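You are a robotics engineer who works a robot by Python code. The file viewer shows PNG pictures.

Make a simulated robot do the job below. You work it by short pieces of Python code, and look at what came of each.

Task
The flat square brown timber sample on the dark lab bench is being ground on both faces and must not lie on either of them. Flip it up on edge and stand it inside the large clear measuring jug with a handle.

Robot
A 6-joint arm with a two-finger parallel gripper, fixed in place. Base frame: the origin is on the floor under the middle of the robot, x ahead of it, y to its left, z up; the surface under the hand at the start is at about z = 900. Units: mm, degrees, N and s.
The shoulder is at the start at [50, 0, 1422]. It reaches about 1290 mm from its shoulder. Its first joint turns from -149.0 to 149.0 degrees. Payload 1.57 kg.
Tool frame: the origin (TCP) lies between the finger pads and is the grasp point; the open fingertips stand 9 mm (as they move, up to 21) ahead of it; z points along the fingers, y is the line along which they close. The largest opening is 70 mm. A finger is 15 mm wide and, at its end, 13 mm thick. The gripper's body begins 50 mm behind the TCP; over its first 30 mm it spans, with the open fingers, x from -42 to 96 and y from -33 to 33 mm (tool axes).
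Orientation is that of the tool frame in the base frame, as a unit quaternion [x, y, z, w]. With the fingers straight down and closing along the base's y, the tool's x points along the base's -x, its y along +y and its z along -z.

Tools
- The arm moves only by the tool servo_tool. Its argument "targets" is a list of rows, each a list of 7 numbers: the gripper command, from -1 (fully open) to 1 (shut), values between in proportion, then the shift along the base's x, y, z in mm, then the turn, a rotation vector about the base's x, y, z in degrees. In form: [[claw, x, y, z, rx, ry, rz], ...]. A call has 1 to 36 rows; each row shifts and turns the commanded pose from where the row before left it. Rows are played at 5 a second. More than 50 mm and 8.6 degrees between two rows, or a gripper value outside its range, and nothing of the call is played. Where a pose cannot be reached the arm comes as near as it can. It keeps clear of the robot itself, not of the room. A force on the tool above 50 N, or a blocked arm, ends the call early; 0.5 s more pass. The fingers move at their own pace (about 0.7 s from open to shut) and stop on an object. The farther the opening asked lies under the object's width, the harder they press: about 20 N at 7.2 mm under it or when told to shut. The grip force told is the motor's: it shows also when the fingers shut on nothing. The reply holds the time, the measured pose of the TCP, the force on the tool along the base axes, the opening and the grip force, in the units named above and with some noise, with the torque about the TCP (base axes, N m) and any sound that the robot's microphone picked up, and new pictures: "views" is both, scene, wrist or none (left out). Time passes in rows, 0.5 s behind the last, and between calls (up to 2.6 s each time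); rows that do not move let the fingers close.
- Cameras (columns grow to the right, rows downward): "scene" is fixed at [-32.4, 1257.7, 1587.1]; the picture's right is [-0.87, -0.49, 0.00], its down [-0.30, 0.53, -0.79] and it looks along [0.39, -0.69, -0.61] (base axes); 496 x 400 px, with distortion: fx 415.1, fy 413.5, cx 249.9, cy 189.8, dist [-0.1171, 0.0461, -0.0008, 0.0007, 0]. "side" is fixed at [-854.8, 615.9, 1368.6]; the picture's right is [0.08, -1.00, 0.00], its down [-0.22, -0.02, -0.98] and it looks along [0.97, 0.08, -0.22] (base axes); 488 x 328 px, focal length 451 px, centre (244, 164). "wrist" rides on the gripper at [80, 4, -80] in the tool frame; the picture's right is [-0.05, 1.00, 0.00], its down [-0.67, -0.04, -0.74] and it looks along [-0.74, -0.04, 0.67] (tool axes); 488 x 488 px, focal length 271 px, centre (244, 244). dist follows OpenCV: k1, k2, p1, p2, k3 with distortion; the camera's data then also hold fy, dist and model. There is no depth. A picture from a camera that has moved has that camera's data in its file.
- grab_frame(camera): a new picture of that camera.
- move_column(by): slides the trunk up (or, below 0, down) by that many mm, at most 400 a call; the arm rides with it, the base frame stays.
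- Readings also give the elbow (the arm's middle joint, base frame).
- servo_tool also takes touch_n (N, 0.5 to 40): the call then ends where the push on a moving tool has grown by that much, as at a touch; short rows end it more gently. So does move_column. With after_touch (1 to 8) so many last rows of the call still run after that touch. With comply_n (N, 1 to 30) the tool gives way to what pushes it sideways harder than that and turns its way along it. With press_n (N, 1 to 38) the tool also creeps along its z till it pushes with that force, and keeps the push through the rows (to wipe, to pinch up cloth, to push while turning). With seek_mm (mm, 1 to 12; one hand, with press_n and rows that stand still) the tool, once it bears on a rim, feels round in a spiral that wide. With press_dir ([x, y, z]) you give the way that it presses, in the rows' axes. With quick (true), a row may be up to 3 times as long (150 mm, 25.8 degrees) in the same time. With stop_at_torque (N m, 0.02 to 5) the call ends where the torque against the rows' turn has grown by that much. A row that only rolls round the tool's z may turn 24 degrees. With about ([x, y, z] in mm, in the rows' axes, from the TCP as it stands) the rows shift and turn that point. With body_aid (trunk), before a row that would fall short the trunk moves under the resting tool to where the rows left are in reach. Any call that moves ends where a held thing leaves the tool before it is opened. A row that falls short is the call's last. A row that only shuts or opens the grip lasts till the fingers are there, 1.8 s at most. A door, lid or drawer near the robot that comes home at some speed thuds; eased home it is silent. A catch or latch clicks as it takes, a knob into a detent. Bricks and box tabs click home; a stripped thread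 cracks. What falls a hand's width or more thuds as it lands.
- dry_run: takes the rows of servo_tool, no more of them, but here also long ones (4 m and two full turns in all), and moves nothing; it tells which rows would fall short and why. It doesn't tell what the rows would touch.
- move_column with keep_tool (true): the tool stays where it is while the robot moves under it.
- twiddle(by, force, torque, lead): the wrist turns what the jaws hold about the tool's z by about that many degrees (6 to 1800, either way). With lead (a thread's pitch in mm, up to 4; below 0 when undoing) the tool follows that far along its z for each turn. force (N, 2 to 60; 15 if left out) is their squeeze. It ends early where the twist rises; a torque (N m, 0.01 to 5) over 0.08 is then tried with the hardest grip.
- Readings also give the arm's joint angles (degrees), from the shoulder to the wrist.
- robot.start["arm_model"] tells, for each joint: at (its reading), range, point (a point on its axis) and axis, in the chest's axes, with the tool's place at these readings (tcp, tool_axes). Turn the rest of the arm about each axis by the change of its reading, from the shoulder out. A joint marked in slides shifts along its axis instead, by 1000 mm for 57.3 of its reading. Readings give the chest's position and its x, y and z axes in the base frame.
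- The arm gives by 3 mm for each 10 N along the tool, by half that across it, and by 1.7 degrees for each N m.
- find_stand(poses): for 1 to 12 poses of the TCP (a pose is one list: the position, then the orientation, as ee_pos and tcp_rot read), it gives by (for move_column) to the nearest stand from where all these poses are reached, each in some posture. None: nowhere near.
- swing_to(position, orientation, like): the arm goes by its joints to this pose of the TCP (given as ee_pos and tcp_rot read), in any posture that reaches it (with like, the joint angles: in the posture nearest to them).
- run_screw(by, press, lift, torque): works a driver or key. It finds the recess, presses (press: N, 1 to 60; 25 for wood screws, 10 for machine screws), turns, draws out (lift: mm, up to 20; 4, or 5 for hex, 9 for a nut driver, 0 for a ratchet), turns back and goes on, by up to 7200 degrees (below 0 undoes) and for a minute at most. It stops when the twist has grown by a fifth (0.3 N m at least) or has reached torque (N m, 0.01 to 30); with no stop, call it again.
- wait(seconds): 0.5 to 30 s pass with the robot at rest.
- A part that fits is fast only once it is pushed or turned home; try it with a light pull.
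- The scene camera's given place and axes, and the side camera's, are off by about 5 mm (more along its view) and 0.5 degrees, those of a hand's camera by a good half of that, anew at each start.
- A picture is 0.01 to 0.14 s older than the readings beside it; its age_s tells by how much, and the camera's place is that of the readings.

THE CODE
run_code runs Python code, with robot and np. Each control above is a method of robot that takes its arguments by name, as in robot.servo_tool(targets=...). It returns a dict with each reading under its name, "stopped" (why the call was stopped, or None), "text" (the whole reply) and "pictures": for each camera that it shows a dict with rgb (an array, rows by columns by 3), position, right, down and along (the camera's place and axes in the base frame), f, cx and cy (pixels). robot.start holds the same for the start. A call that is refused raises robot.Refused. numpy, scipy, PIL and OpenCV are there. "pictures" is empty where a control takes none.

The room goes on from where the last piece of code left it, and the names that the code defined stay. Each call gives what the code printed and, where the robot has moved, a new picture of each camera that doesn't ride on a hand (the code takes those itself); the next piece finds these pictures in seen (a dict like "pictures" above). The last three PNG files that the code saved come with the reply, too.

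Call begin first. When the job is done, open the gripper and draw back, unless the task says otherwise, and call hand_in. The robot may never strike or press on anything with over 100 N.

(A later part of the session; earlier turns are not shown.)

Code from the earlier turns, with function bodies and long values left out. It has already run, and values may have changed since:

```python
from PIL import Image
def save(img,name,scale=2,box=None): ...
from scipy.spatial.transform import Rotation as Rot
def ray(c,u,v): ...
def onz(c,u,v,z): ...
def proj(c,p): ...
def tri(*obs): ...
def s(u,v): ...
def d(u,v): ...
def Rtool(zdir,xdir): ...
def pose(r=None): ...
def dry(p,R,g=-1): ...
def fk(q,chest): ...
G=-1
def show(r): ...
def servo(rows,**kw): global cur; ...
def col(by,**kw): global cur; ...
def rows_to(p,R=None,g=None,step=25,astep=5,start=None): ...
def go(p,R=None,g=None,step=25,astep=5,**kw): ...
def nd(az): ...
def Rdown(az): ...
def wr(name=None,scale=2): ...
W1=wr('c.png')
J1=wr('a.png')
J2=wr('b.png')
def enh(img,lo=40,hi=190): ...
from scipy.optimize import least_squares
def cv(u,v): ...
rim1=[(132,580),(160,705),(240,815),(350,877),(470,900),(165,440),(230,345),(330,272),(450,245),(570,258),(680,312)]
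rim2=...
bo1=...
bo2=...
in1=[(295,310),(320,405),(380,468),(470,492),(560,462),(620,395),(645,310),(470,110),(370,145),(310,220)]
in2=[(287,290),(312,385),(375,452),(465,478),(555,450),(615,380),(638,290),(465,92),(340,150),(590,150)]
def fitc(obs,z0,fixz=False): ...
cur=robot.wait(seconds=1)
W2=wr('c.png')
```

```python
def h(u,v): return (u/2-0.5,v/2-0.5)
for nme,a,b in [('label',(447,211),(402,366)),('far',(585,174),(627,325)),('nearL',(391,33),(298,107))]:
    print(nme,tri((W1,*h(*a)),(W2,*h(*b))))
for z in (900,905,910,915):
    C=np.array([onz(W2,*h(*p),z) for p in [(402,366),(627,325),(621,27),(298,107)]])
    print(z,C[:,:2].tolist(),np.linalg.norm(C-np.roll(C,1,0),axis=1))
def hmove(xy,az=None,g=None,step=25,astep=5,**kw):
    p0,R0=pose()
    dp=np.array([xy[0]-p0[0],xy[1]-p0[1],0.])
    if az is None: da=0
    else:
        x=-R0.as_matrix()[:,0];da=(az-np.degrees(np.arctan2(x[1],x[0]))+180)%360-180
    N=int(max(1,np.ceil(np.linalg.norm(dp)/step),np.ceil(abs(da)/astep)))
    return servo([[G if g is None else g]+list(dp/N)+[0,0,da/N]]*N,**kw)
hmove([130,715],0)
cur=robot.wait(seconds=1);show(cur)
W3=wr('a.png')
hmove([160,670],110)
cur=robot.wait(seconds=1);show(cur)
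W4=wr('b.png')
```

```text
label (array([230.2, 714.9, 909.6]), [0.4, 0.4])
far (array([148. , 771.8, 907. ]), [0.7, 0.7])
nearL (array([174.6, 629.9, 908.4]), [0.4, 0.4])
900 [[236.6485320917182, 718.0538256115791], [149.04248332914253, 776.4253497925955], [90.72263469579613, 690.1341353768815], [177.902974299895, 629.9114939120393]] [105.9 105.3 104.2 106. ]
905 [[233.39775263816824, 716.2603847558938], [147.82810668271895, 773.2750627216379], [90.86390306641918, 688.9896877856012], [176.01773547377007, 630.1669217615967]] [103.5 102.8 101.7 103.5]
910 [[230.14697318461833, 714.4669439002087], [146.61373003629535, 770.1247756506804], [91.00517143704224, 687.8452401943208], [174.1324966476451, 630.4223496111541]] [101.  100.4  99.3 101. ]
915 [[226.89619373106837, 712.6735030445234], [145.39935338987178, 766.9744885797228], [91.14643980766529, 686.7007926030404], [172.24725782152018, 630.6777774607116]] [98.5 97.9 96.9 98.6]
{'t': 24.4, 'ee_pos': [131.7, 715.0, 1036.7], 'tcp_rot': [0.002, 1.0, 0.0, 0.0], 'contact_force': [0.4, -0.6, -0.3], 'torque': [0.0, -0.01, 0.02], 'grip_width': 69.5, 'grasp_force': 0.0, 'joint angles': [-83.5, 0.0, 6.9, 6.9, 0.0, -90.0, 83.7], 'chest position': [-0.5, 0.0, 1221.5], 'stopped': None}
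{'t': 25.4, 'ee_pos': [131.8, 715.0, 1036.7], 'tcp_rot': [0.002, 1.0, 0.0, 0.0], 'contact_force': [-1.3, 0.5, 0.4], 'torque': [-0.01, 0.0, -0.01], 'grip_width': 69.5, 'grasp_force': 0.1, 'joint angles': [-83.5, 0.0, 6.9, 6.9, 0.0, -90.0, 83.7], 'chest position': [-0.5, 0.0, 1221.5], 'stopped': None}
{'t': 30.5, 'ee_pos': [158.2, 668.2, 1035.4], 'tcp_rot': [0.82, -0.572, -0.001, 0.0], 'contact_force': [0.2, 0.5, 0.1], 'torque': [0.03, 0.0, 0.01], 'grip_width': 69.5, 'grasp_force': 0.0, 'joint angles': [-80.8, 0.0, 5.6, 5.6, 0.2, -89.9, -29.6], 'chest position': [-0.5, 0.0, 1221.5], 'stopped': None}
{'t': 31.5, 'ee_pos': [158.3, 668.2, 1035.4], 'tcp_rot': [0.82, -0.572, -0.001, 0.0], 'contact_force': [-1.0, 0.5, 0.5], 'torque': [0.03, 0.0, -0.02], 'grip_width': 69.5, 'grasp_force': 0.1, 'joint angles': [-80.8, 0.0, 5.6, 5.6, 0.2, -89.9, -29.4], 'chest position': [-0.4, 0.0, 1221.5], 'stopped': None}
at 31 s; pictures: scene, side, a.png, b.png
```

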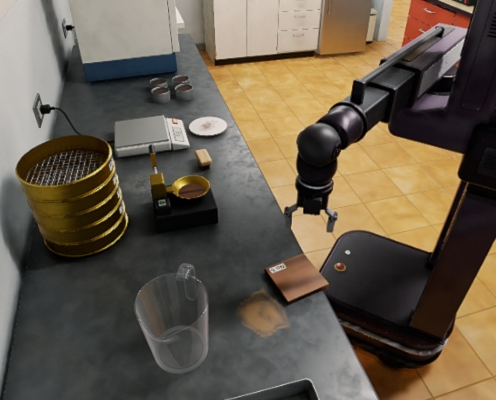

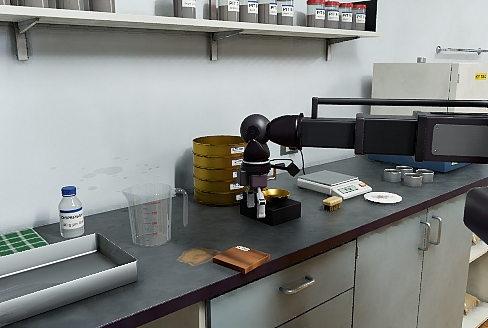

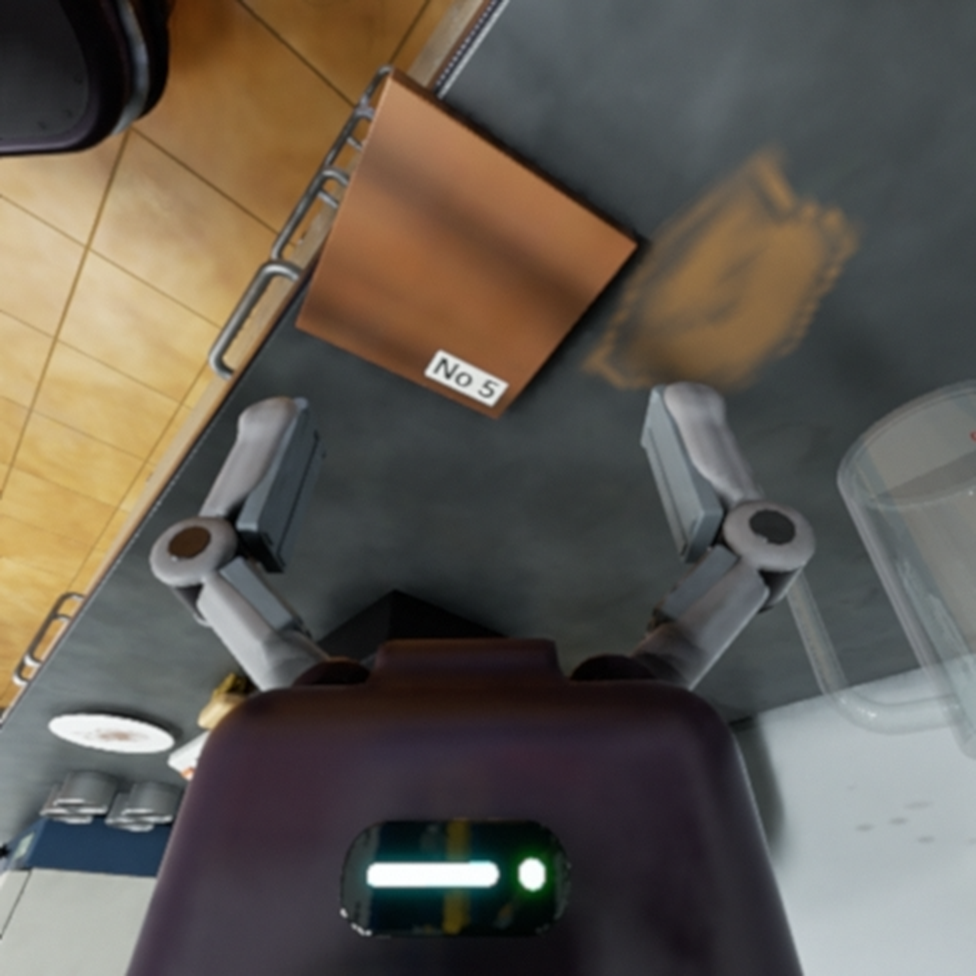

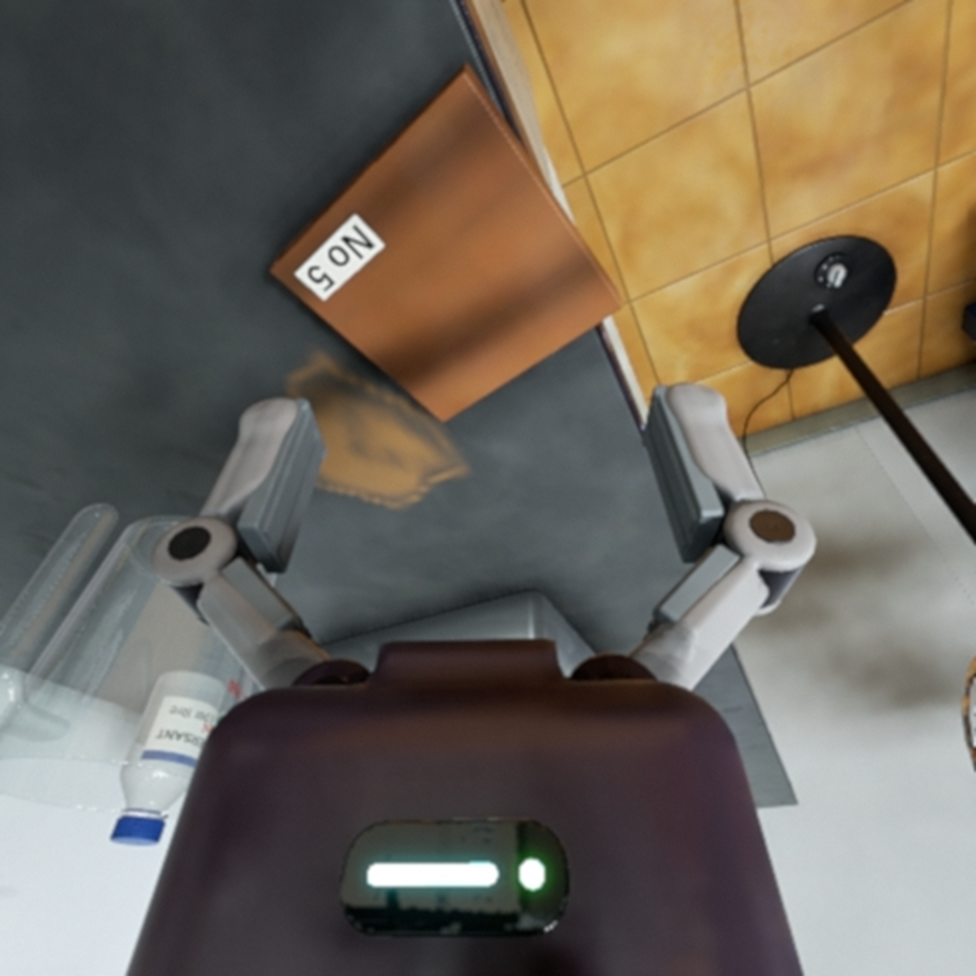

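```python
views=[W1,W2,W3,W4]
guess=np.array([[230.2,714.9,909],[148,771.8,909],[91,688,909],[174.6,629.9,909]])
tiles=[];org={}
for i,c in enumerate(views):
    row=[]
    for j,p in enumerate(guess):
        u,v=np.round(proj(c,p)[0]).astype(int)
        im=Image.fromarray(c['rgb']).crop((u-12,v-12,u+13,v+13)).resize((250,250),Image.BICUBIC)
        org[i,j]=(u-12,v-12);row.append(np.array(im))
    tiles.append(np.hstack(row))
Image.fromarray(np.vstack(tiles)).save('a.png')
print(org)
```

```text
{(0, 0): (np.int64(211), np.int64(93)), (0, 1): (np.int64(281), np.int64(75)), (0, 2): (np.int64(270), np.int64(-23)), (0, 3): (np.int64(183), np.int64(4)), (1, 0): (np.int64(189), np.int64(170)), (1, 1): (np.int64(301), np.int64(152)), (1, 2): (np.int64(298), np.int64(1)), (1, 3): (np.int64(136), np.int64(40)), (2, 0): (np.int64(236), np.int64(197)), (2, 1): (np.int64(306), np.int64(112)), (2, 2): (np.int64(183), np.int64(29)), (2, 3): (np.int64(135), np.int64(152)), (3, 0): (np.int64(129), np.int64(122)), (3, 1): (np.int64(212), np.int64(197)), (3, 2): (np.int64(303), np.int64(140)), (3, 3): (np.int64(227), np.int64(20))}
at 31 s; pictures: a.png
```

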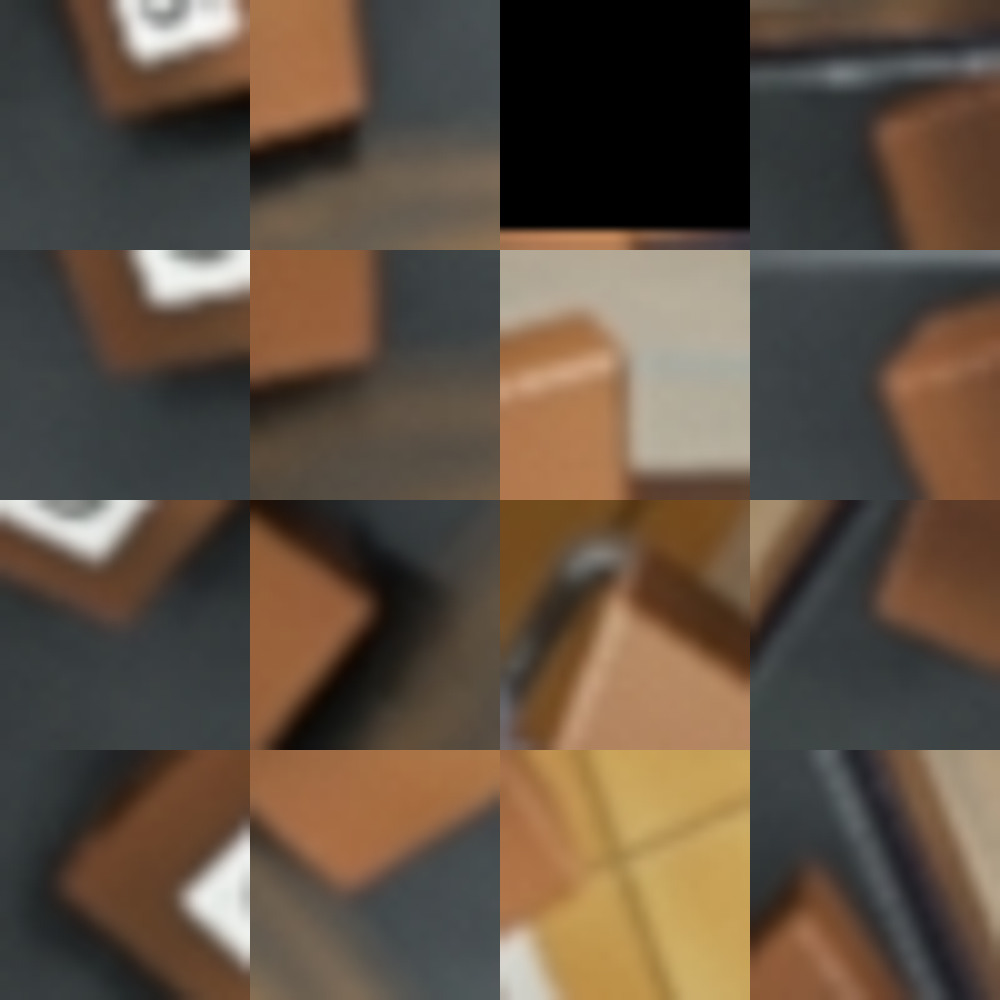

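```python
ob={(0,0):(110,128),(0,1):(368,118),(0,3):(872,128),
(1,0):(110,380),(1,1):(378,358),(1,2):(628,352),(1,3):(878,382),
(2,0):(124,632),(2,1):(382,605),(2,2):(620,592),(2,3):(870,610),
(3,0):(55,885),(3,1):(346,897),(3,2):(585,882),(3,3):(798,918)}
obs=[(i,j,org[i,j][0]+(u-250*j)/10,org[i,j][1]+(v-250*i)/10) for (i,j),(u,v) in ob.items()]
def corr(c,m):
    M=np.stack([c['right'],c['down'],c['along']],1)
    M2=M@Rot.from_rotvec(np.radians(m[3:6])).as_matrix()
    o=dict(c);o['position']=np.array(c['position'])+M@m[:3];o['right'],o['down'],o['along']=M2.T
    return o
def sq(x):
    n=nd(x[3]);t=nd(x[3]-90);c=np.array(x[:3]);L=x[4]/2
    return np.array([c+L*(n+t),c+L*(n-t),c+L*(-n-t),c+L*(-n+t)])
def cv(u,v): return (170+u/6,40+v/6)
def f(x):
    m=x[5:11];Q=sq(x);r=[]
    for i,j,u,v in obs: r+=list((proj(corr(views[i],m),Q[j])[0]-[u,v])/0.6)
    r+=list(m[:3]/2.5)+list(m[3:]/0.3)
    for k,o in enumerate([[(J1,rim1),(J2,rim2)],[(J1,in1),(J2,in2)]]):
        y=x[11+4*k:15+4*k]
        r+=[(np.linalg.norm(onz(corr(c,m),*cv(*p),y[3])[:2]-y[:2])-y[2])/1.0 for c,ps in o for p in ps]
    return np.array(r)
r=least_squares(f,[160,700,909,56,100]+[0]*6+[278,958,62,1040,278,958,42,895])
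np.set_printoptions(precision=2,suppress=True)
print(r.x,np.std(r.fun));print(np.sqrt(np.diag(np.linalg.inv(r.jac.T@r.jac))))
mount=r.x[5:11];SQ=r.x[:5].copy();print(sq(SQ))
J1c,J2c=corr(J1,mount),corr(J2,mount)
print('bot',fitc([(J1c,bo1),(J2c,bo2)],900))
for z in (890,895,900):
    print(z,[ (lambda p:(round(p[0]+p[1],1)))(onz(corr(c,mount),u/2,v/2,z)) for c,u,v in [(W2,10,80),(W2,290,78),(W2,640,68),(W2,970,68),(W3,500,2),(W3,440,95),(W3,290,295),(W3,100,578),(W4,455,2),(W4,600,335),(W4,640,425),(W4,795,800)]])
```

```text
[ 161.31  703.94  915.87   55.65   98.62    2.6     3.58    4.28    0.23
   -0.23    0.09  276.01  957.76   59.51 1045.93  275.56  957.94   41.09
  900.54] 0.8635027279185665
[0.17 0.18 2.81 0.27 0.66 0.6  1.99 1.8  0.12 0.19 0.19 0.35 0.62 0.44
 2.94 0.46 0.59 0.36 3.63]
[[229.84 716.83 915.87]
 [148.42 772.47 915.87]
 [ 92.78 691.05 915.87]
 [174.2  635.41 915.87]]
bot (array([275.67, 958.11,  49.71, 899.63]), np.float64(0.96))
890 [np.float64(804.4), np.float64(806.0), np.float64(805.1), np.float64(807.8), np.float64(806.2), np.float64(807.2), np.float64(800.3), np.float64(796.6), np.float64(805.8), np.float64(805.4), np.float64(804.7), np.float64(818.8)]
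895 [np.float64(803.1), np.float64(804.7), np.float64(803.8), np.float64(806.4), np.float64(805.6), np.float64(806.6), np.float64(799.8), np.float64(796.2), np.float64(805.1), np.float64(804.8), np.float64(804.0), np.float64(817.9)]
900 [np.float64(801.8), np.float64(803.3), np.float64(802.4), np.float64(805.0), np.float64(805.0), np.float64(806.0), np.float64(799.4), np.float64(795.9), np.float64(804.5), np.float64(804.1), np.float64(803.4), np.float64(817.0)]
at 31 s; pictures: none, as the robot has not moved
```

```python
def xy(u,v): return np.array([(u+v),(u-v)])/np.sqrt(2)
def uv(p): p=np.asarray(p);return np.stack([(p[...,0]+p[...,1]),(p[...,0]-p[...,1])],-1)/np.sqrt(2)
W1c,W2c,W3c,W4c=[corr(c,mount) for c in views]
print('device base',[uv(onz(W1c,u/2,v/2,900)) for u,v in [(90,303),(232,297)]],[uv(onz(W2c,u/2,v/2,900)) for u,v in [(88,450)]])
print('stain',[uv(onz(W2c,u/2,v/2,900)) for u,v in [(495,378),(728,332),(570,470),(640,330)]])
print(uv(sq(SQ)))
hmove(xy(630,-270),45)
col(-100)
c=wr('c.png')
```

```text
device base [array([731.34, -37.71]), array([ 733.19, -158.45])] [array([ 732.7 , -160.77])]
stain [array([ 687.31, -386.69]), array([ 663.63, -491.47]), array([ 752.32, -429.07]), array([ 662.01, -451.85])]
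[[ 669.4  -344.35]
 [ 651.17 -441.27]
 [ 554.25 -423.04]
 [ 572.48 -326.12]]
{'t': 34.6, 'ee_pos': [254.8, 637.1, 1036.6], 'tcp_rot': [-0.381, 0.925, 0.0, -0.002], 'contact_force': [0.1, 0.2, -0.2], 'torque': [0.01, 0.03, 0.02], 'grip_width': 69.5, 'grasp_force': 0.1, 'joint angles': [-72.1, 0.0, 5.4, 5.4, 0.2, -90.1, 27.3], 'chest position': [-0.3, 0.0, 1221.6], 'stopped': None}
{'t': 36.3, 'ee_pos': [254.9, 638.1, 936.6], 'tcp_rot': [-0.383, 0.924, 0.0, -0.001], 'contact_force': [-0.1, 0.0, 1.4], 'torque': [-0.01, 0.0, -0.01], 'grip_width': 69.5, 'grasp_force': 0.1, 'joint angles': [-72.1, 0.0, 5.4, 5.4, 0.1, -90.1, 27.2], 'chest position': [0.8, -0.6, 1122.2], 'stopped': None}
at 36 s; pictures: scene, side, c.png
```

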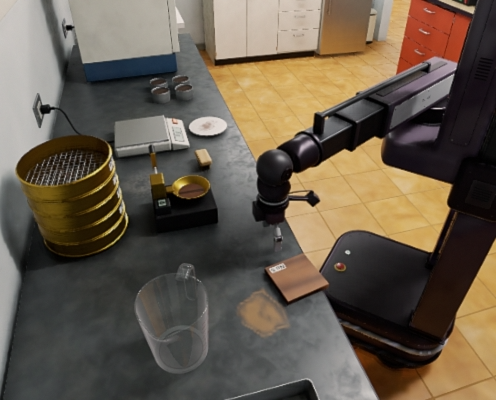

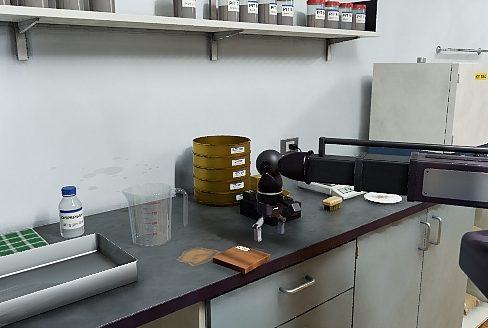

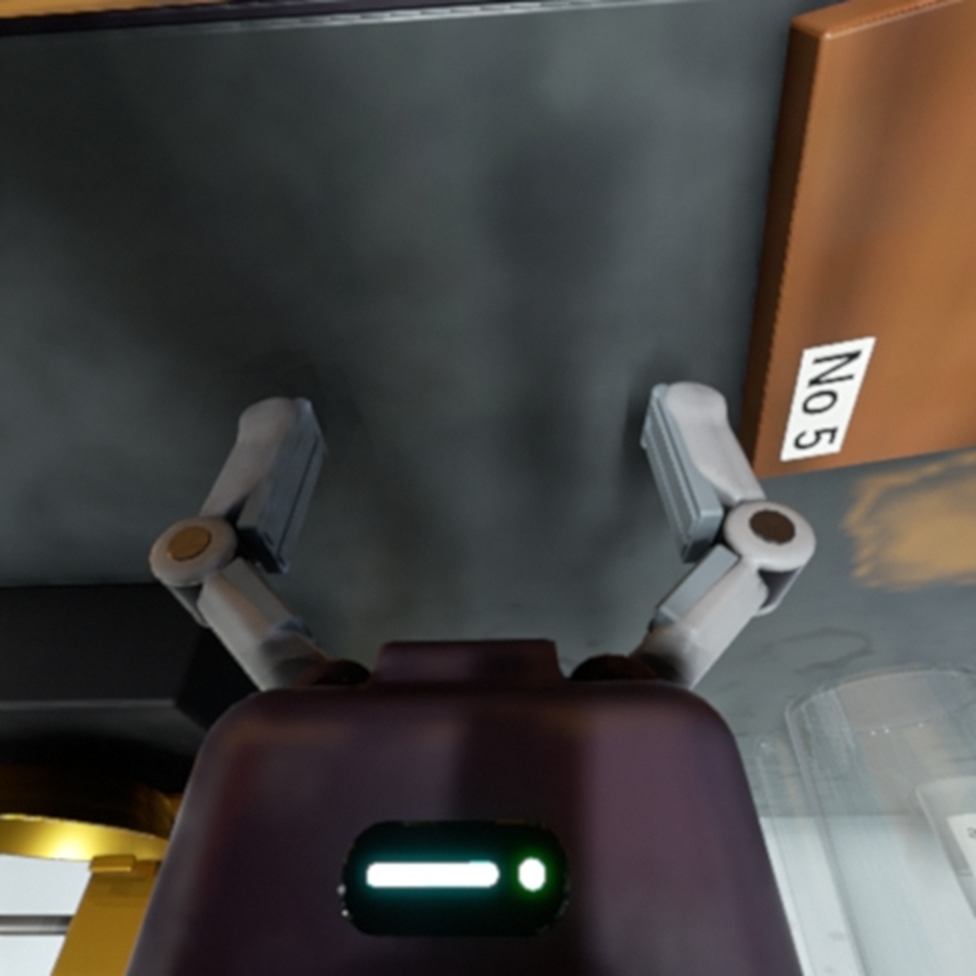

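```python
W5=c
hmove(xy(630,-258),45)
col(-15)
cur=robot.wait(seconds=0.5)
col(-20,touch_n=3)
print(cur['text'])
cur=robot.wait(seconds=0.5);show(cur)
col(20)
```

```text
{'t': 37.0, 'ee_pos': [262.8, 627.1, 936.1], 'tcp_rot': [-0.383, 0.924, 0.0, -0.001], 'contact_force': [0.5, -0.6, -0.3], 'torque': [0.0, -0.01, 0.0], 'grip_width': 69.5, 'grasp_force': 0.0, 'joint angles': [-71.2, 0.0, 5.2, 5.2, 0.2, -90.1, 26.2], 'chest position': [0.7, -0.5, 1122.1], 'stopped': None}
{'t': 37.7, 'ee_pos': [263.9, 627.8, 920.0], 'tcp_rot': [-0.383, 0.924, 0.0, -0.001], 'contact_force': [0.1, -0.5, 0.3], 'torque': [-0.01, 0.0, -0.01], 'grip_width': 69.5, 'grasp_force': 0.0, 'joint angles': [-71.2, 0.0, 5.2, 5.2, 0.1, -90.1, 26.2], 'chest position': [-0.0, -1.1, 1106.0], 'stopped': None}
{'t': 39.8, 'ee_pos': [262.6, 627.5, 909.2], 'tcp_rot': [-0.383, 0.924, 0.0, -0.001], 'contact_force': [-1.4, -2.2, 24.1], 'torque': [0.0, -0.04, -0.01], 'grip_width': 70.2, 'grasp_force': 0.6, 'joint angles': [-71.2, 0.0, 5.3, 5.3, 0.1, -90.1, 26.2], 'chest position': [-0.6, -1.4, 1093.4], 'stopped': 'the force on the tool changed by as much as was asked; the commanded pose is now the measured one'}
t: 39.8
ee_pos: [262.6, 627.5, 909.2]
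tcp_rot: [-0.383, 0.924, 0.0, -0.001]
contact_force: [-1.4, -2.2, 24.1]
torque: [0.0, -0.04, -0.01]
grip_width: 70.2
grasp_force: 0.6
joint angles: [-71.2, 0.0, 5.3, 5.3, 0.1, -90.1, 26.2]
elbow: [233.2, 535.2, 1094.2]
trunk travel left (down, up): [-588.0, 382.0]
chest position: [-0.6, -1.4, 1093.4]
chest axes: [[1.0, 0.0, 0.001], [0.0, 1.0, 0.0017], [-0.001, -0.0017, 1.0]]
stopped: the force on the tool changed by as much as was asked; the commanded pose is now the measured one
{'t': 40.3, 'ee_pos': [262.7, 627.4, 909.1], 'tcp_rot': [-0.383, 0.924, 0.0, -0.001], 'contact_force': [-2.2, -0.7, 25.7], 'torque': [0.0, -0.03, 0.02], 'grip_width': 70.2, 'grasp_force': 0.9, 'joint angles': [-71.2, 0.0, 5.3, 5.3, 0.1, -90.1, 26.2], 'chest position': [-0.6, -1.2, 1093.5], 'stopped': None}
{'t': 41.3, 'ee_pos': [264.1, 629.0, 925.9], 'tcp_rot': [-0.383, 0.924, 0.0, -0.001], 'contact_force': [1.1, -0.4, -0.5], 'torque': [-0.03, -0.03, 0.0], 'grip_width': 69.4, 'grasp_force': 0.0, 'joint angles': [-71.2, 0.0, 5.3, 5.3, 0.1, -90.1, 26.2], 'chest position': [-0.7, -0.4, 1113.4], 'stopped': None}
at 41 s; pictures: scene, side
```

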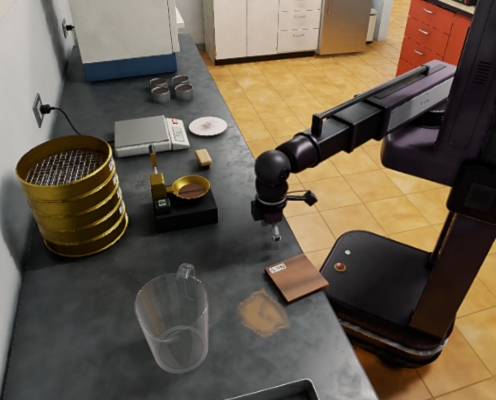

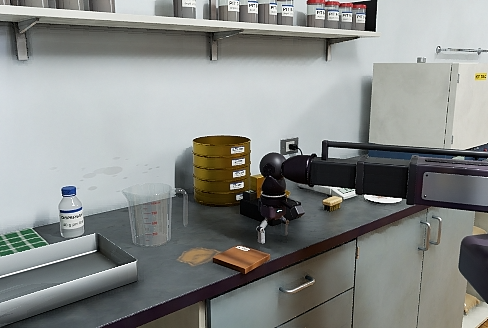

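```python
col(25)
hmove(xy(692,-393),45,step=15)
cur=robot.wait(seconds=0.5)
col(921-cur['ee_pos'][2])
cur=robot.wait(seconds=0.7)
col(914-cur['ee_pos'][2])
cur=robot.wait(seconds=0.7);show(cur);print(uv(cur['ee_pos']))
W6=wr('c.png')
```

```text
{'t': 42.3, 'ee_pos': [263.1, 628.9, 951.5], 'tcp_rot': [-0.383, 0.924, 0.0, -0.001], 'contact_force': [0.3, -0.1, 0.2], 'torque': [0.0, 0.03, -0.01], 'grip_width': 69.4, 'grasp_force': 0.0, 'joint angles': [-71.2, 0.0, 5.3, 5.3, 0.1, -90.1, 26.2], 'chest position': [0.0, 0.7, 1138.1], 'stopped': None}
{'t': 44.6, 'ee_pos': [211.6, 768.1, 951.8], 'tcp_rot': [-0.383, 0.924, -0.001, -0.001], 'contact_force': [0.5, 0.9, 0.2], 'torque': [-0.01, 0.0, -0.01], 'grip_width': 69.4, 'grasp_force': 0.0, 'joint angles': [-78.1, 0.0, 8.7, 8.7, 0.1, -90.1, 33.1], 'chest position': [0.0, 0.7, 1138.0], 'stopped': None}
{'t': 46.0, 'ee_pos': [211.2, 768.0, 920.1], 'tcp_rot': [-0.383, 0.924, 0.0, -0.001], 'contact_force': [-0.7, -0.5, 0.4], 'torque': [-0.03, 0.0, 0.02], 'grip_width': 69.4, 'grasp_force': 0.0, 'joint angles': [-78.1, 0.0, 8.7, 8.7, 0.1, -90.1, 33.1], 'chest position': [-0.0, 0.1, 1105.7], 'stopped': None}
{'t': 47.3, 'ee_pos': [211.7, 768.5, 915.0], 'tcp_rot': [-0.383, 0.924, 0.0, -0.001], 'contact_force': [0.7, 0.5, -0.7], 'torque': [0.0, -0.01, -0.04], 'grip_width': 69.4, 'grasp_force': 0.1, 'joint angles': [-78.1, 0.0, 8.7, 8.7, 0.1, -90.1, 33.1], 'chest position': [0.7, 0.8, 1101.8], 'stopped': None}
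{'t': 48.0, 'ee_pos': [211.7, 768.4, 915.4], 'tcp_rot': [-0.383, 0.924, 0.0, -0.001], 'contact_force': [0.2, -0.2, -0.4], 'torque': [0.04, 0.0, -0.02], 'grip_width': 69.4, 'grasp_force': 0.1, 'joint angles': [-78.1, 0.0, 8.7, 8.7, 0.1, -90.1, 33.1], 'chest position': [0.7, 0.7, 1102.1], 'stopped': None}
[ 693.04 -393.65]
at 48 s; pictures: scene, side, c.png
```

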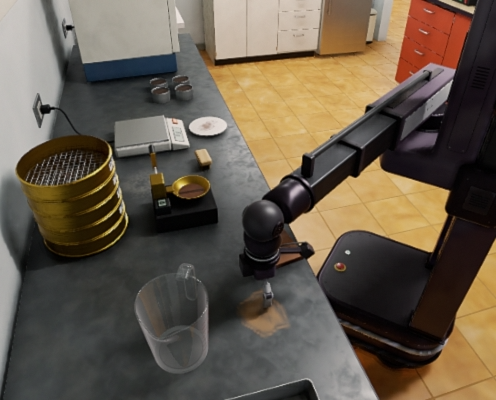

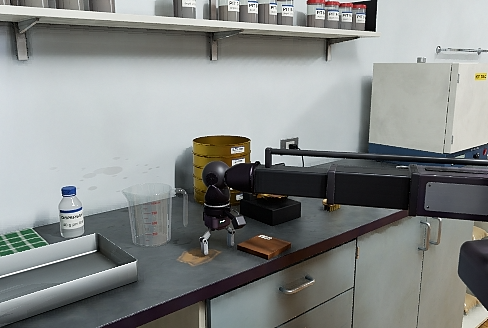

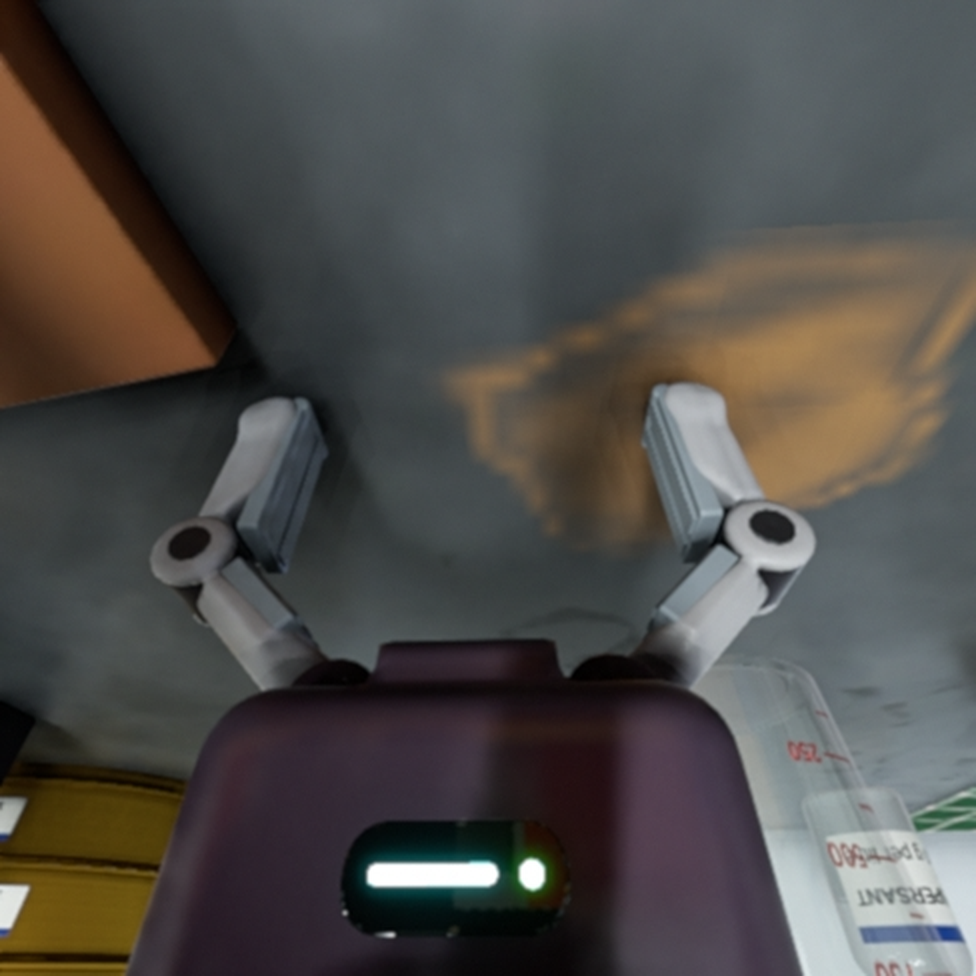

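```python
print(cur['text'])
col(120)
hmove(xy(605,-300),45)
cur=robot.wait(seconds=1);show(cur)
W7=wr('c.png')
```

```text
t: 48.0
ee_pos: [211.7, 768.4, 915.4]
tcp_rot: [-0.383, 0.924, 0.0, -0.001]
contact_force: [0.2, -0.2, -0.4]
mean force: [0.18, 0.18, 0.19]
torque: [0.04, 0.0, -0.02]
grip_width: 69.4
grasp_force: 0.1
joint angles: [-78.1, 0.0, 8.7, 8.7, 0.1, -90.1, 33.1]
elbow: [192.9, 670.8, 1103.7]
trunk travel left (down, up): [-596.0, 374.0]
chest position: [0.7, 0.7, 1102.1]
chest axes: [[1.0, 0.0, 0.0002], [0.0, 1.0, -0.0001], [-0.0002, 0.0001, 1.0]]
{'t': 50.0, 'ee_pos': [211.0, 767.2, 1034.8], 'tcp_rot': [-0.383, 0.924, 0.0, -0.001], 'contact_force': [0.4, -0.3, -0.3], 'torque': [0.03, 0.0, 0.03], 'grip_width': 69.4, 'grasp_force': 0.1, 'joint angles': [-78.0, 0.0, 8.7, 8.7, 0.1, -90.1, 33.1], 'chest position': [0.4, -0.0, 1220.9], 'stopped': None}
{'t': 51.7, 'ee_pos': [217.1, 640.8, 1035.0], 'tcp_rot': [-0.383, 0.924, 0.0, -0.001], 'contact_force': [0.5, 0.3, -0.1], 'torque': [-0.05, -0.01, -0.01], 'grip_width': 69.4, 'grasp_force': 0.0, 'joint angles': [-75.4, 0.0, 5.2, 5.2, 0.2, -90.0, 30.4], 'chest position': [0.3, 0.1, 1221.0], 'stopped': None}
{'t': 52.7, 'ee_pos': [216.9, 641.1, 1035.1], 'tcp_rot': [-0.383, 0.924, 0.0, -0.001], 'contact_force': [-0.3, 0.4, -0.7], 'torque': [-0.02, 0.01, -0.01], 'grip_width': 69.4, 'grasp_force': 0.1, 'joint angles': [-75.4, 0.0, 5.2, 5.2, 0.1, -90.1, 30.4], 'chest position': [0.4, -0.0, 1221.0], 'stopped': None}
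at 53 s; pictures: scene, side, c.png
```

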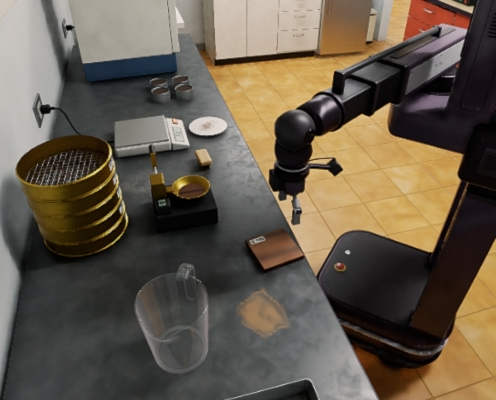

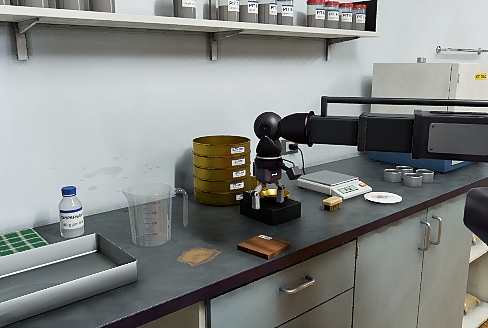

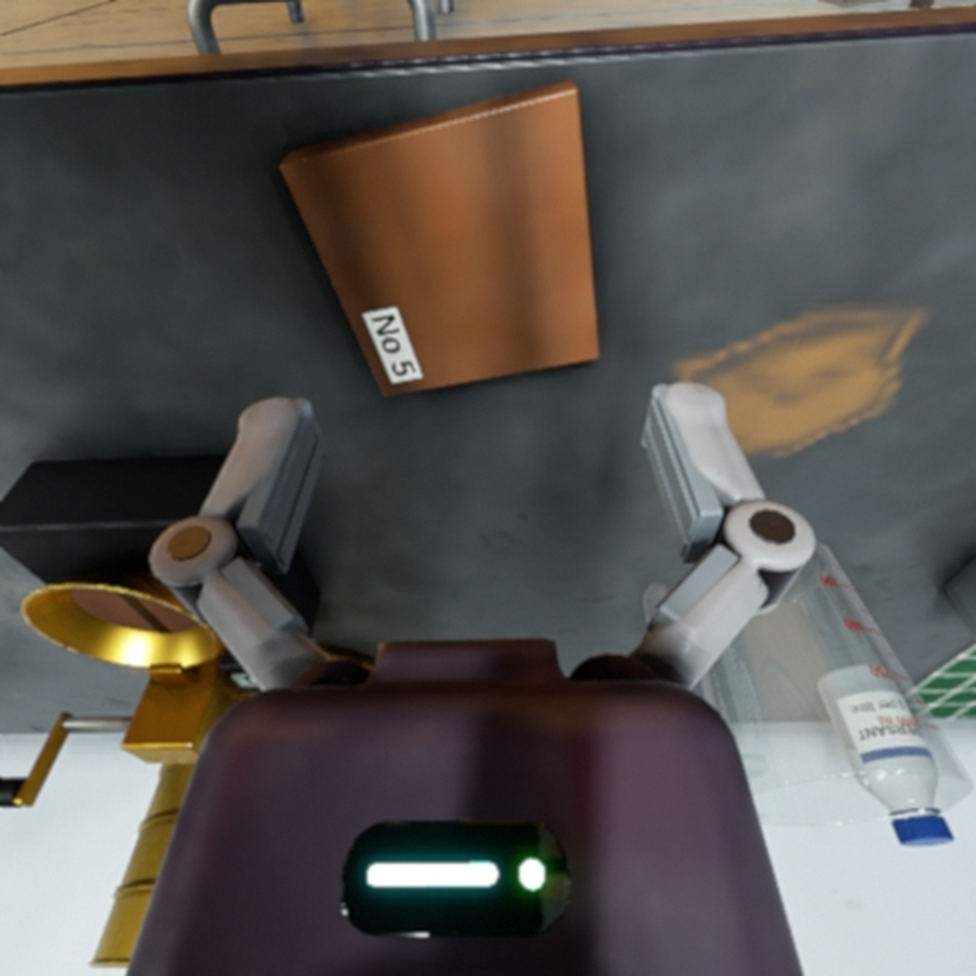

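```python
def meas(c,pts,z=915.5):
    cc=corr(c,mount)
    C=uv(np.array([onz(cc,u/2,v/2,z) for u,v in pts]))
    print(C,'centre',C.mean(0),'sides',np.linalg.norm(C-np.roll(C,1,0),axis=1))
    return C
C=meas(W7,[(385,397),(600,358),(578,91),(278,166)])
print('edge',[uv(onz(corr(W7,mount),u/2,v/2,900)) for u,v in [(10,93),(490,66),(970,38)]])
```

```text
[[ 686.88 -250.55]
 [ 671.29 -347.97]
 [ 574.78 -332.3 ]
 [ 589.54 -234.27]] centre [ 630.62 -291.27] sides [98.68 98.66 97.78 99.14]
edge [array([ 567.69, -148.27]), array([ 569.83, -305.85]), array([ 571.6 , -454.24])]
at 53 s; pictures: none, as the robot has not moved
```

```python
hmove(xy(640,-212),-45,step=15)
cur=robot.wait(seconds=0.5)
col(945-cur['ee_pos'][2])
cur=robot.wait(seconds=0.5);show(cur);print(uv(cur['ee_pos']))
W8=wr('c.png')
```

```text
{'t': 56.8, 'ee_pos': [302.4, 601.3, 1035.1], 'tcp_rot': [0.385, 0.923, 0.002, -0.001], 'contact_force': [0.3, -0.1, 0.3], 'torque': [0.01, 0.02, -0.01], 'grip_width': 69.4, 'grasp_force': 0.0, 'joint angles': [-67.3, 0.0, 4.9, 4.9, 0.0, -89.8, 112.6], 'chest position': [0.5, -0.1, 1221.0], 'stopped': None}
{'t': 58.8, 'ee_pos': [302.7, 601.0, 944.5], 'tcp_rot': [0.384, 0.923, 0.002, 0.0], 'contact_force': [0.1, -0.2, -0.2], 'torque': [0.02, 0.0, -0.02], 'grip_width': 69.4, 'grasp_force': 0.0, 'joint angles': [-67.3, 0.0, 4.9, 4.9, -0.1, -89.7, 112.5], 'chest position': [0.2, -0.5, 1130.7], 'stopped': None}
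{'t': 59.3, 'ee_pos': [302.7, 601.2, 944.5], 'tcp_rot': [0.384, 0.923, 0.002, 0.0], 'contact_force': [0.3, -0.4, -0.1], 'torque': [0.01, -0.05, 0.0], 'grip_width': 69.4, 'grasp_force': 0.1, 'joint angles': [-67.3, 0.0, 4.9, 4.9, -0.1, -89.7, 112.5], 'chest position': [0.2, -0.4, 1130.7], 'stopped': None}
[ 639.15 -211.07]
at 59 s; pictures: scene, side, c.png
```

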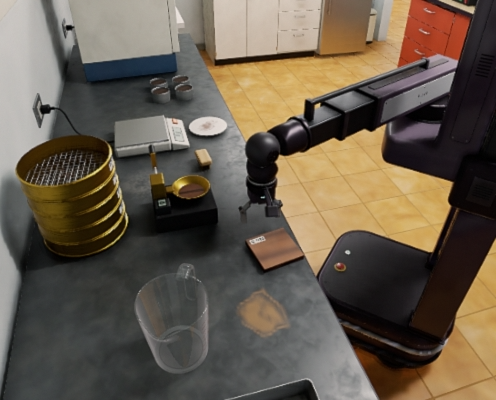

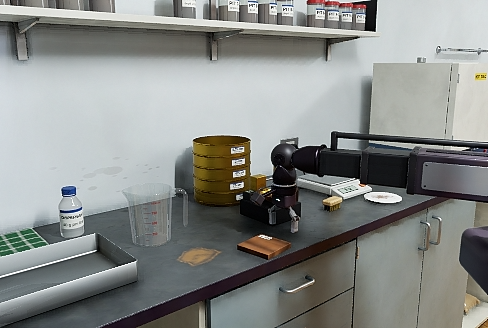

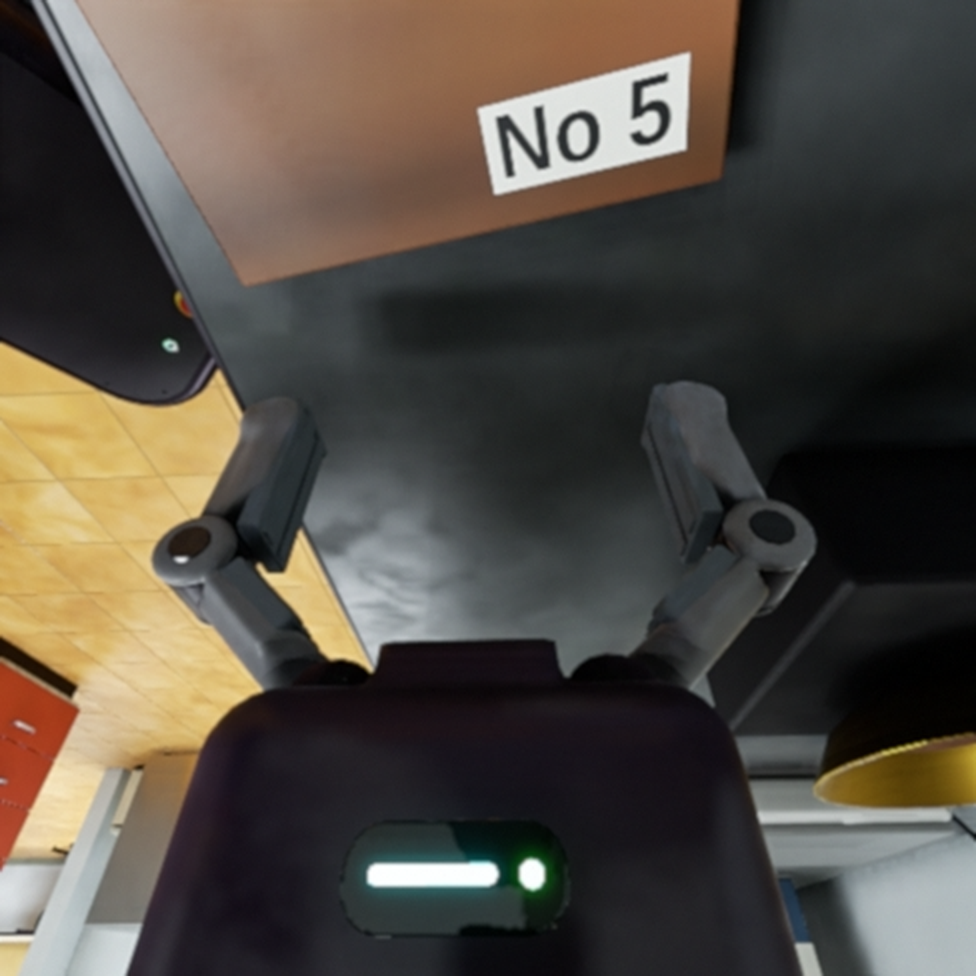

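```python
meas(W8,[(245,286),(722,179)])
col(921-cur['ee_pos'][2])
cur=robot.wait(seconds=0.7)
col(914-cur['ee_pos'][2])
cur=robot.wait(seconds=0.7);show(cur)
hmove(xy(638,-270),-45,step=4)
print(uv(cur['ee_pos']))
W9=wr('c.png')
```

```text
[[ 592.03 -233.2 ]
 [ 687.54 -248.08]] centre [ 639.79 -240.64] sides [96.65 96.65]
{'t': 60.1, 'ee_pos': [302.1, 602.4, 919.4], 'tcp_rot': [0.384, 0.923, 0.002, 0.0], 'contact_force': [0.2, 0.2, 0.0], 'torque': [0.0, 0.01, 0.01], 'grip_width': 69.4, 'grasp_force': 0.1, 'joint angles': [-67.3, 0.0, 4.9, 4.9, -0.1, -89.7, 112.5], 'chest position': [-0.7, -0.6, 1107.2], 'stopped': None}
{'t': 61.5, 'ee_pos': [301.9, 601.7, 916.8], 'tcp_rot': [0.384, 0.923, 0.002, 0.0], 'contact_force': [1.0, -0.5, -0.2], 'torque': [-0.04, -0.03, 0.0], 'grip_width': 69.4, 'grasp_force': 0.2, 'joint angles': [-67.3, 0.0, 4.9, 4.9, -0.1, -89.7, 112.5], 'chest position': [-1.1, -0.4, 1100.1], 'stopped': None}
{'t': 62.1, 'ee_pos': [301.9, 601.6, 917.1], 'tcp_rot': [0.384, 0.923, 0.002, 0.0], 'contact_force': [0.2, 0.5, -0.3], 'torque': [0.0, -0.01, 0.01], 'grip_width': 69.4, 'grasp_force': 0.1, 'joint angles': [-67.3, 0.0, 4.9, 4.9, -0.1, -89.7, 112.5], 'chest position': [-1.1, -0.4, 1100.3], 'stopped': None}
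{'t': 65.6, 'ee_pos': [259.9, 641.7, 914.1], 'tcp_rot': [0.384, 0.923, 0.002, 0.0], 'contact_force': [0.6, 0.2, -0.8], 'torque': [0.05, -0.01, -0.01], 'grip_width': 70.1, 'grasp_force': 0.2, 'joint angles': [-71.9, 0.0, 5.6, 5.6, -0.1, -89.8, 117.2], 'chest position': [-1.1, -0.5, 1099.9], 'stopped': None}
[ 637.53 -269.97]
at 66 s; pictures: scene, side, c.png
```

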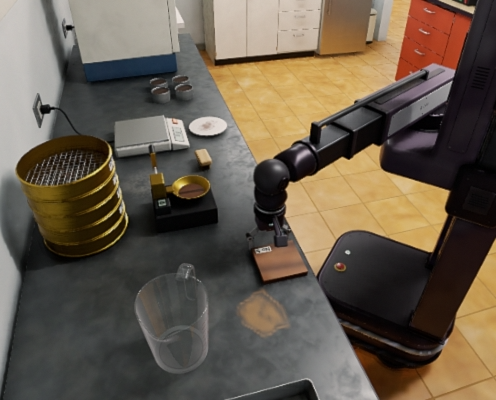

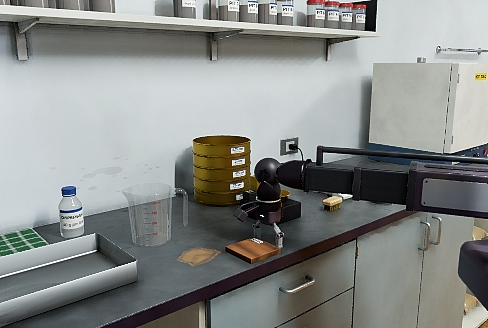

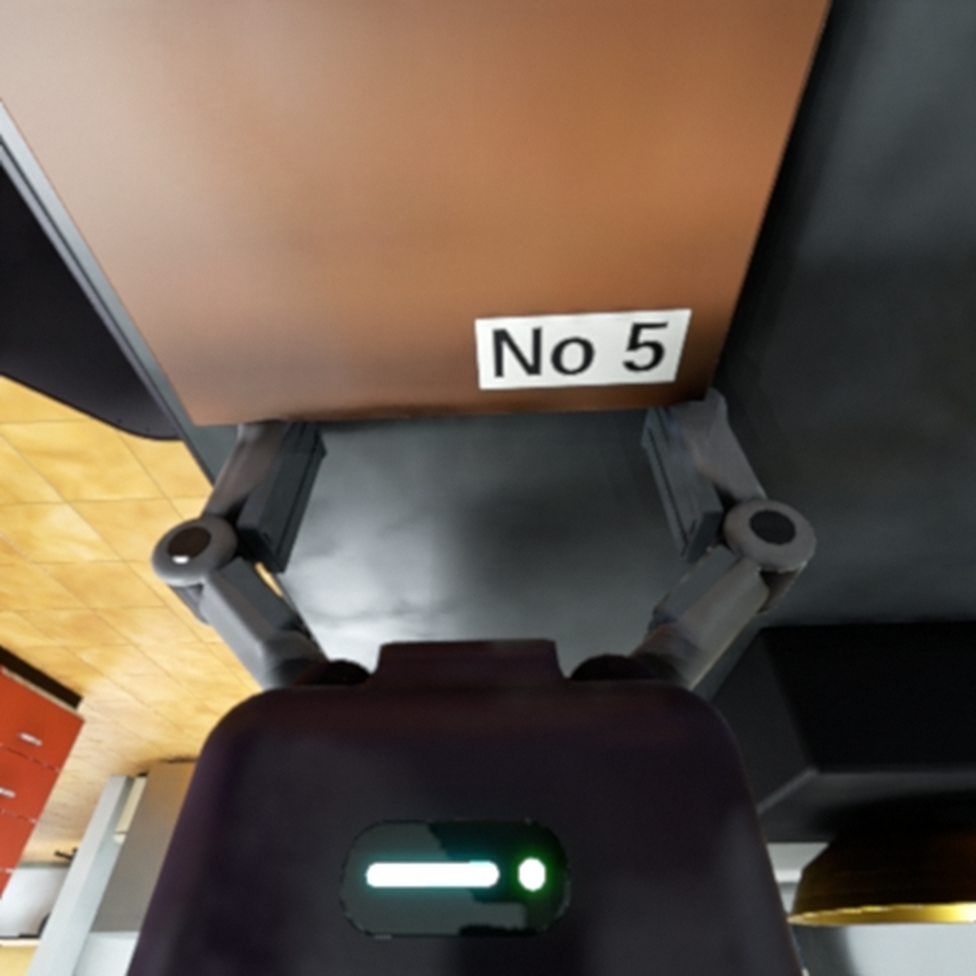

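```python
hmove(xy(637,-340),-45,step=4)
meas(wr(),[(192,425),(708,400)])
hmove(xy(637,-325),-45,step=4)
col(120)
hmove(xy(600,-397),45,step=15)
cur=robot.wait(seconds=1);show(cur)
W10=wr('c.png')
```

```text
{'t': 69.5, 'ee_pos': [210.3, 690.9, 914.1], 'tcp_rot': [0.38, 0.925, 0.001, 0.0], 'contact_force': [1.2, -0.2, 0.4], 'torque': [-0.03, -0.03, 0.0], 'grip_width': 70.1, 'grasp_force': 0.3, 'joint angles': [-77.0, 0.0, 6.5, 6.5, -0.1, -89.8, 121.6], 'chest position': [-1.1, -0.4, 1099.9], 'stopped': None}
[[ 581.38 -346.07]
 [ 679.01 -346.93]] centre [ 630.2 -346.5] sides [97.63 97.63]
{'t': 70.8, 'ee_pos': [219.0, 680.3, 914.2], 'tcp_rot': [0.384, 0.923, 0.002, 0.002], 'contact_force': [0.0, 0.2, -0.6], 'torque': [-0.01, -0.05, 0.02], 'grip_width': 69.8, 'grasp_force': 0.0, 'joint angles': [-76.0, 0.0, 6.3, 6.3, -0.1, -89.8, 121.2], 'chest position': [-1.1, -0.4, 1099.9], 'stopped': None}
{'t': 72.5, 'ee_pos': [220.4, 679.5, 1035.6], 'tcp_rot': [0.384, 0.923, 0.002, 0.002], 'contact_force': [-0.2, 0.0, 0.1], 'torque': [0.03, 0.0, -0.01], 'grip_width': 69.8, 'grasp_force': 0.0, 'joint angles': [-76.0, 0.0, 6.3, 6.3, -0.1, -89.8, 121.2], 'chest position': [-0.8, 0.5, 1221.5], 'stopped': None}
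{'t': 76.6, 'ee_pos': [144.1, 704.7, 1033.7], 'tcp_rot': [-0.385, 0.923, -0.001, -0.001], 'contact_force': [0.2, -0.2, 0.2], 'torque': [0.02, -0.01, 0.0], 'grip_width': 69.8, 'grasp_force': 0.0, 'joint angles': [-82.4, 0.0, 6.6, 6.6, 0.1, -90.2, 37.3], 'chest position': [1.1, 0.2, 1220.4], 'stopped': None}
{'t': 77.6, 'ee_pos': [144.2, 704.6, 1033.7], 'tcp_rot': [-0.383, 0.924, -0.002, -0.003], 'contact_force': [0.5, 0.8, -0.1], 'torque': [0.03, -0.01, -0.02], 'grip_width': 69.8, 'grasp_force': 0.1, 'joint angles': [-82.4, 0.0, 6.6, 6.6, 0.1, -90.2, 37.4], 'chest position': [1.1, 0.2, 1220.4], 'stopped': None}
at 78 s; pictures: scene, side, c.png
```

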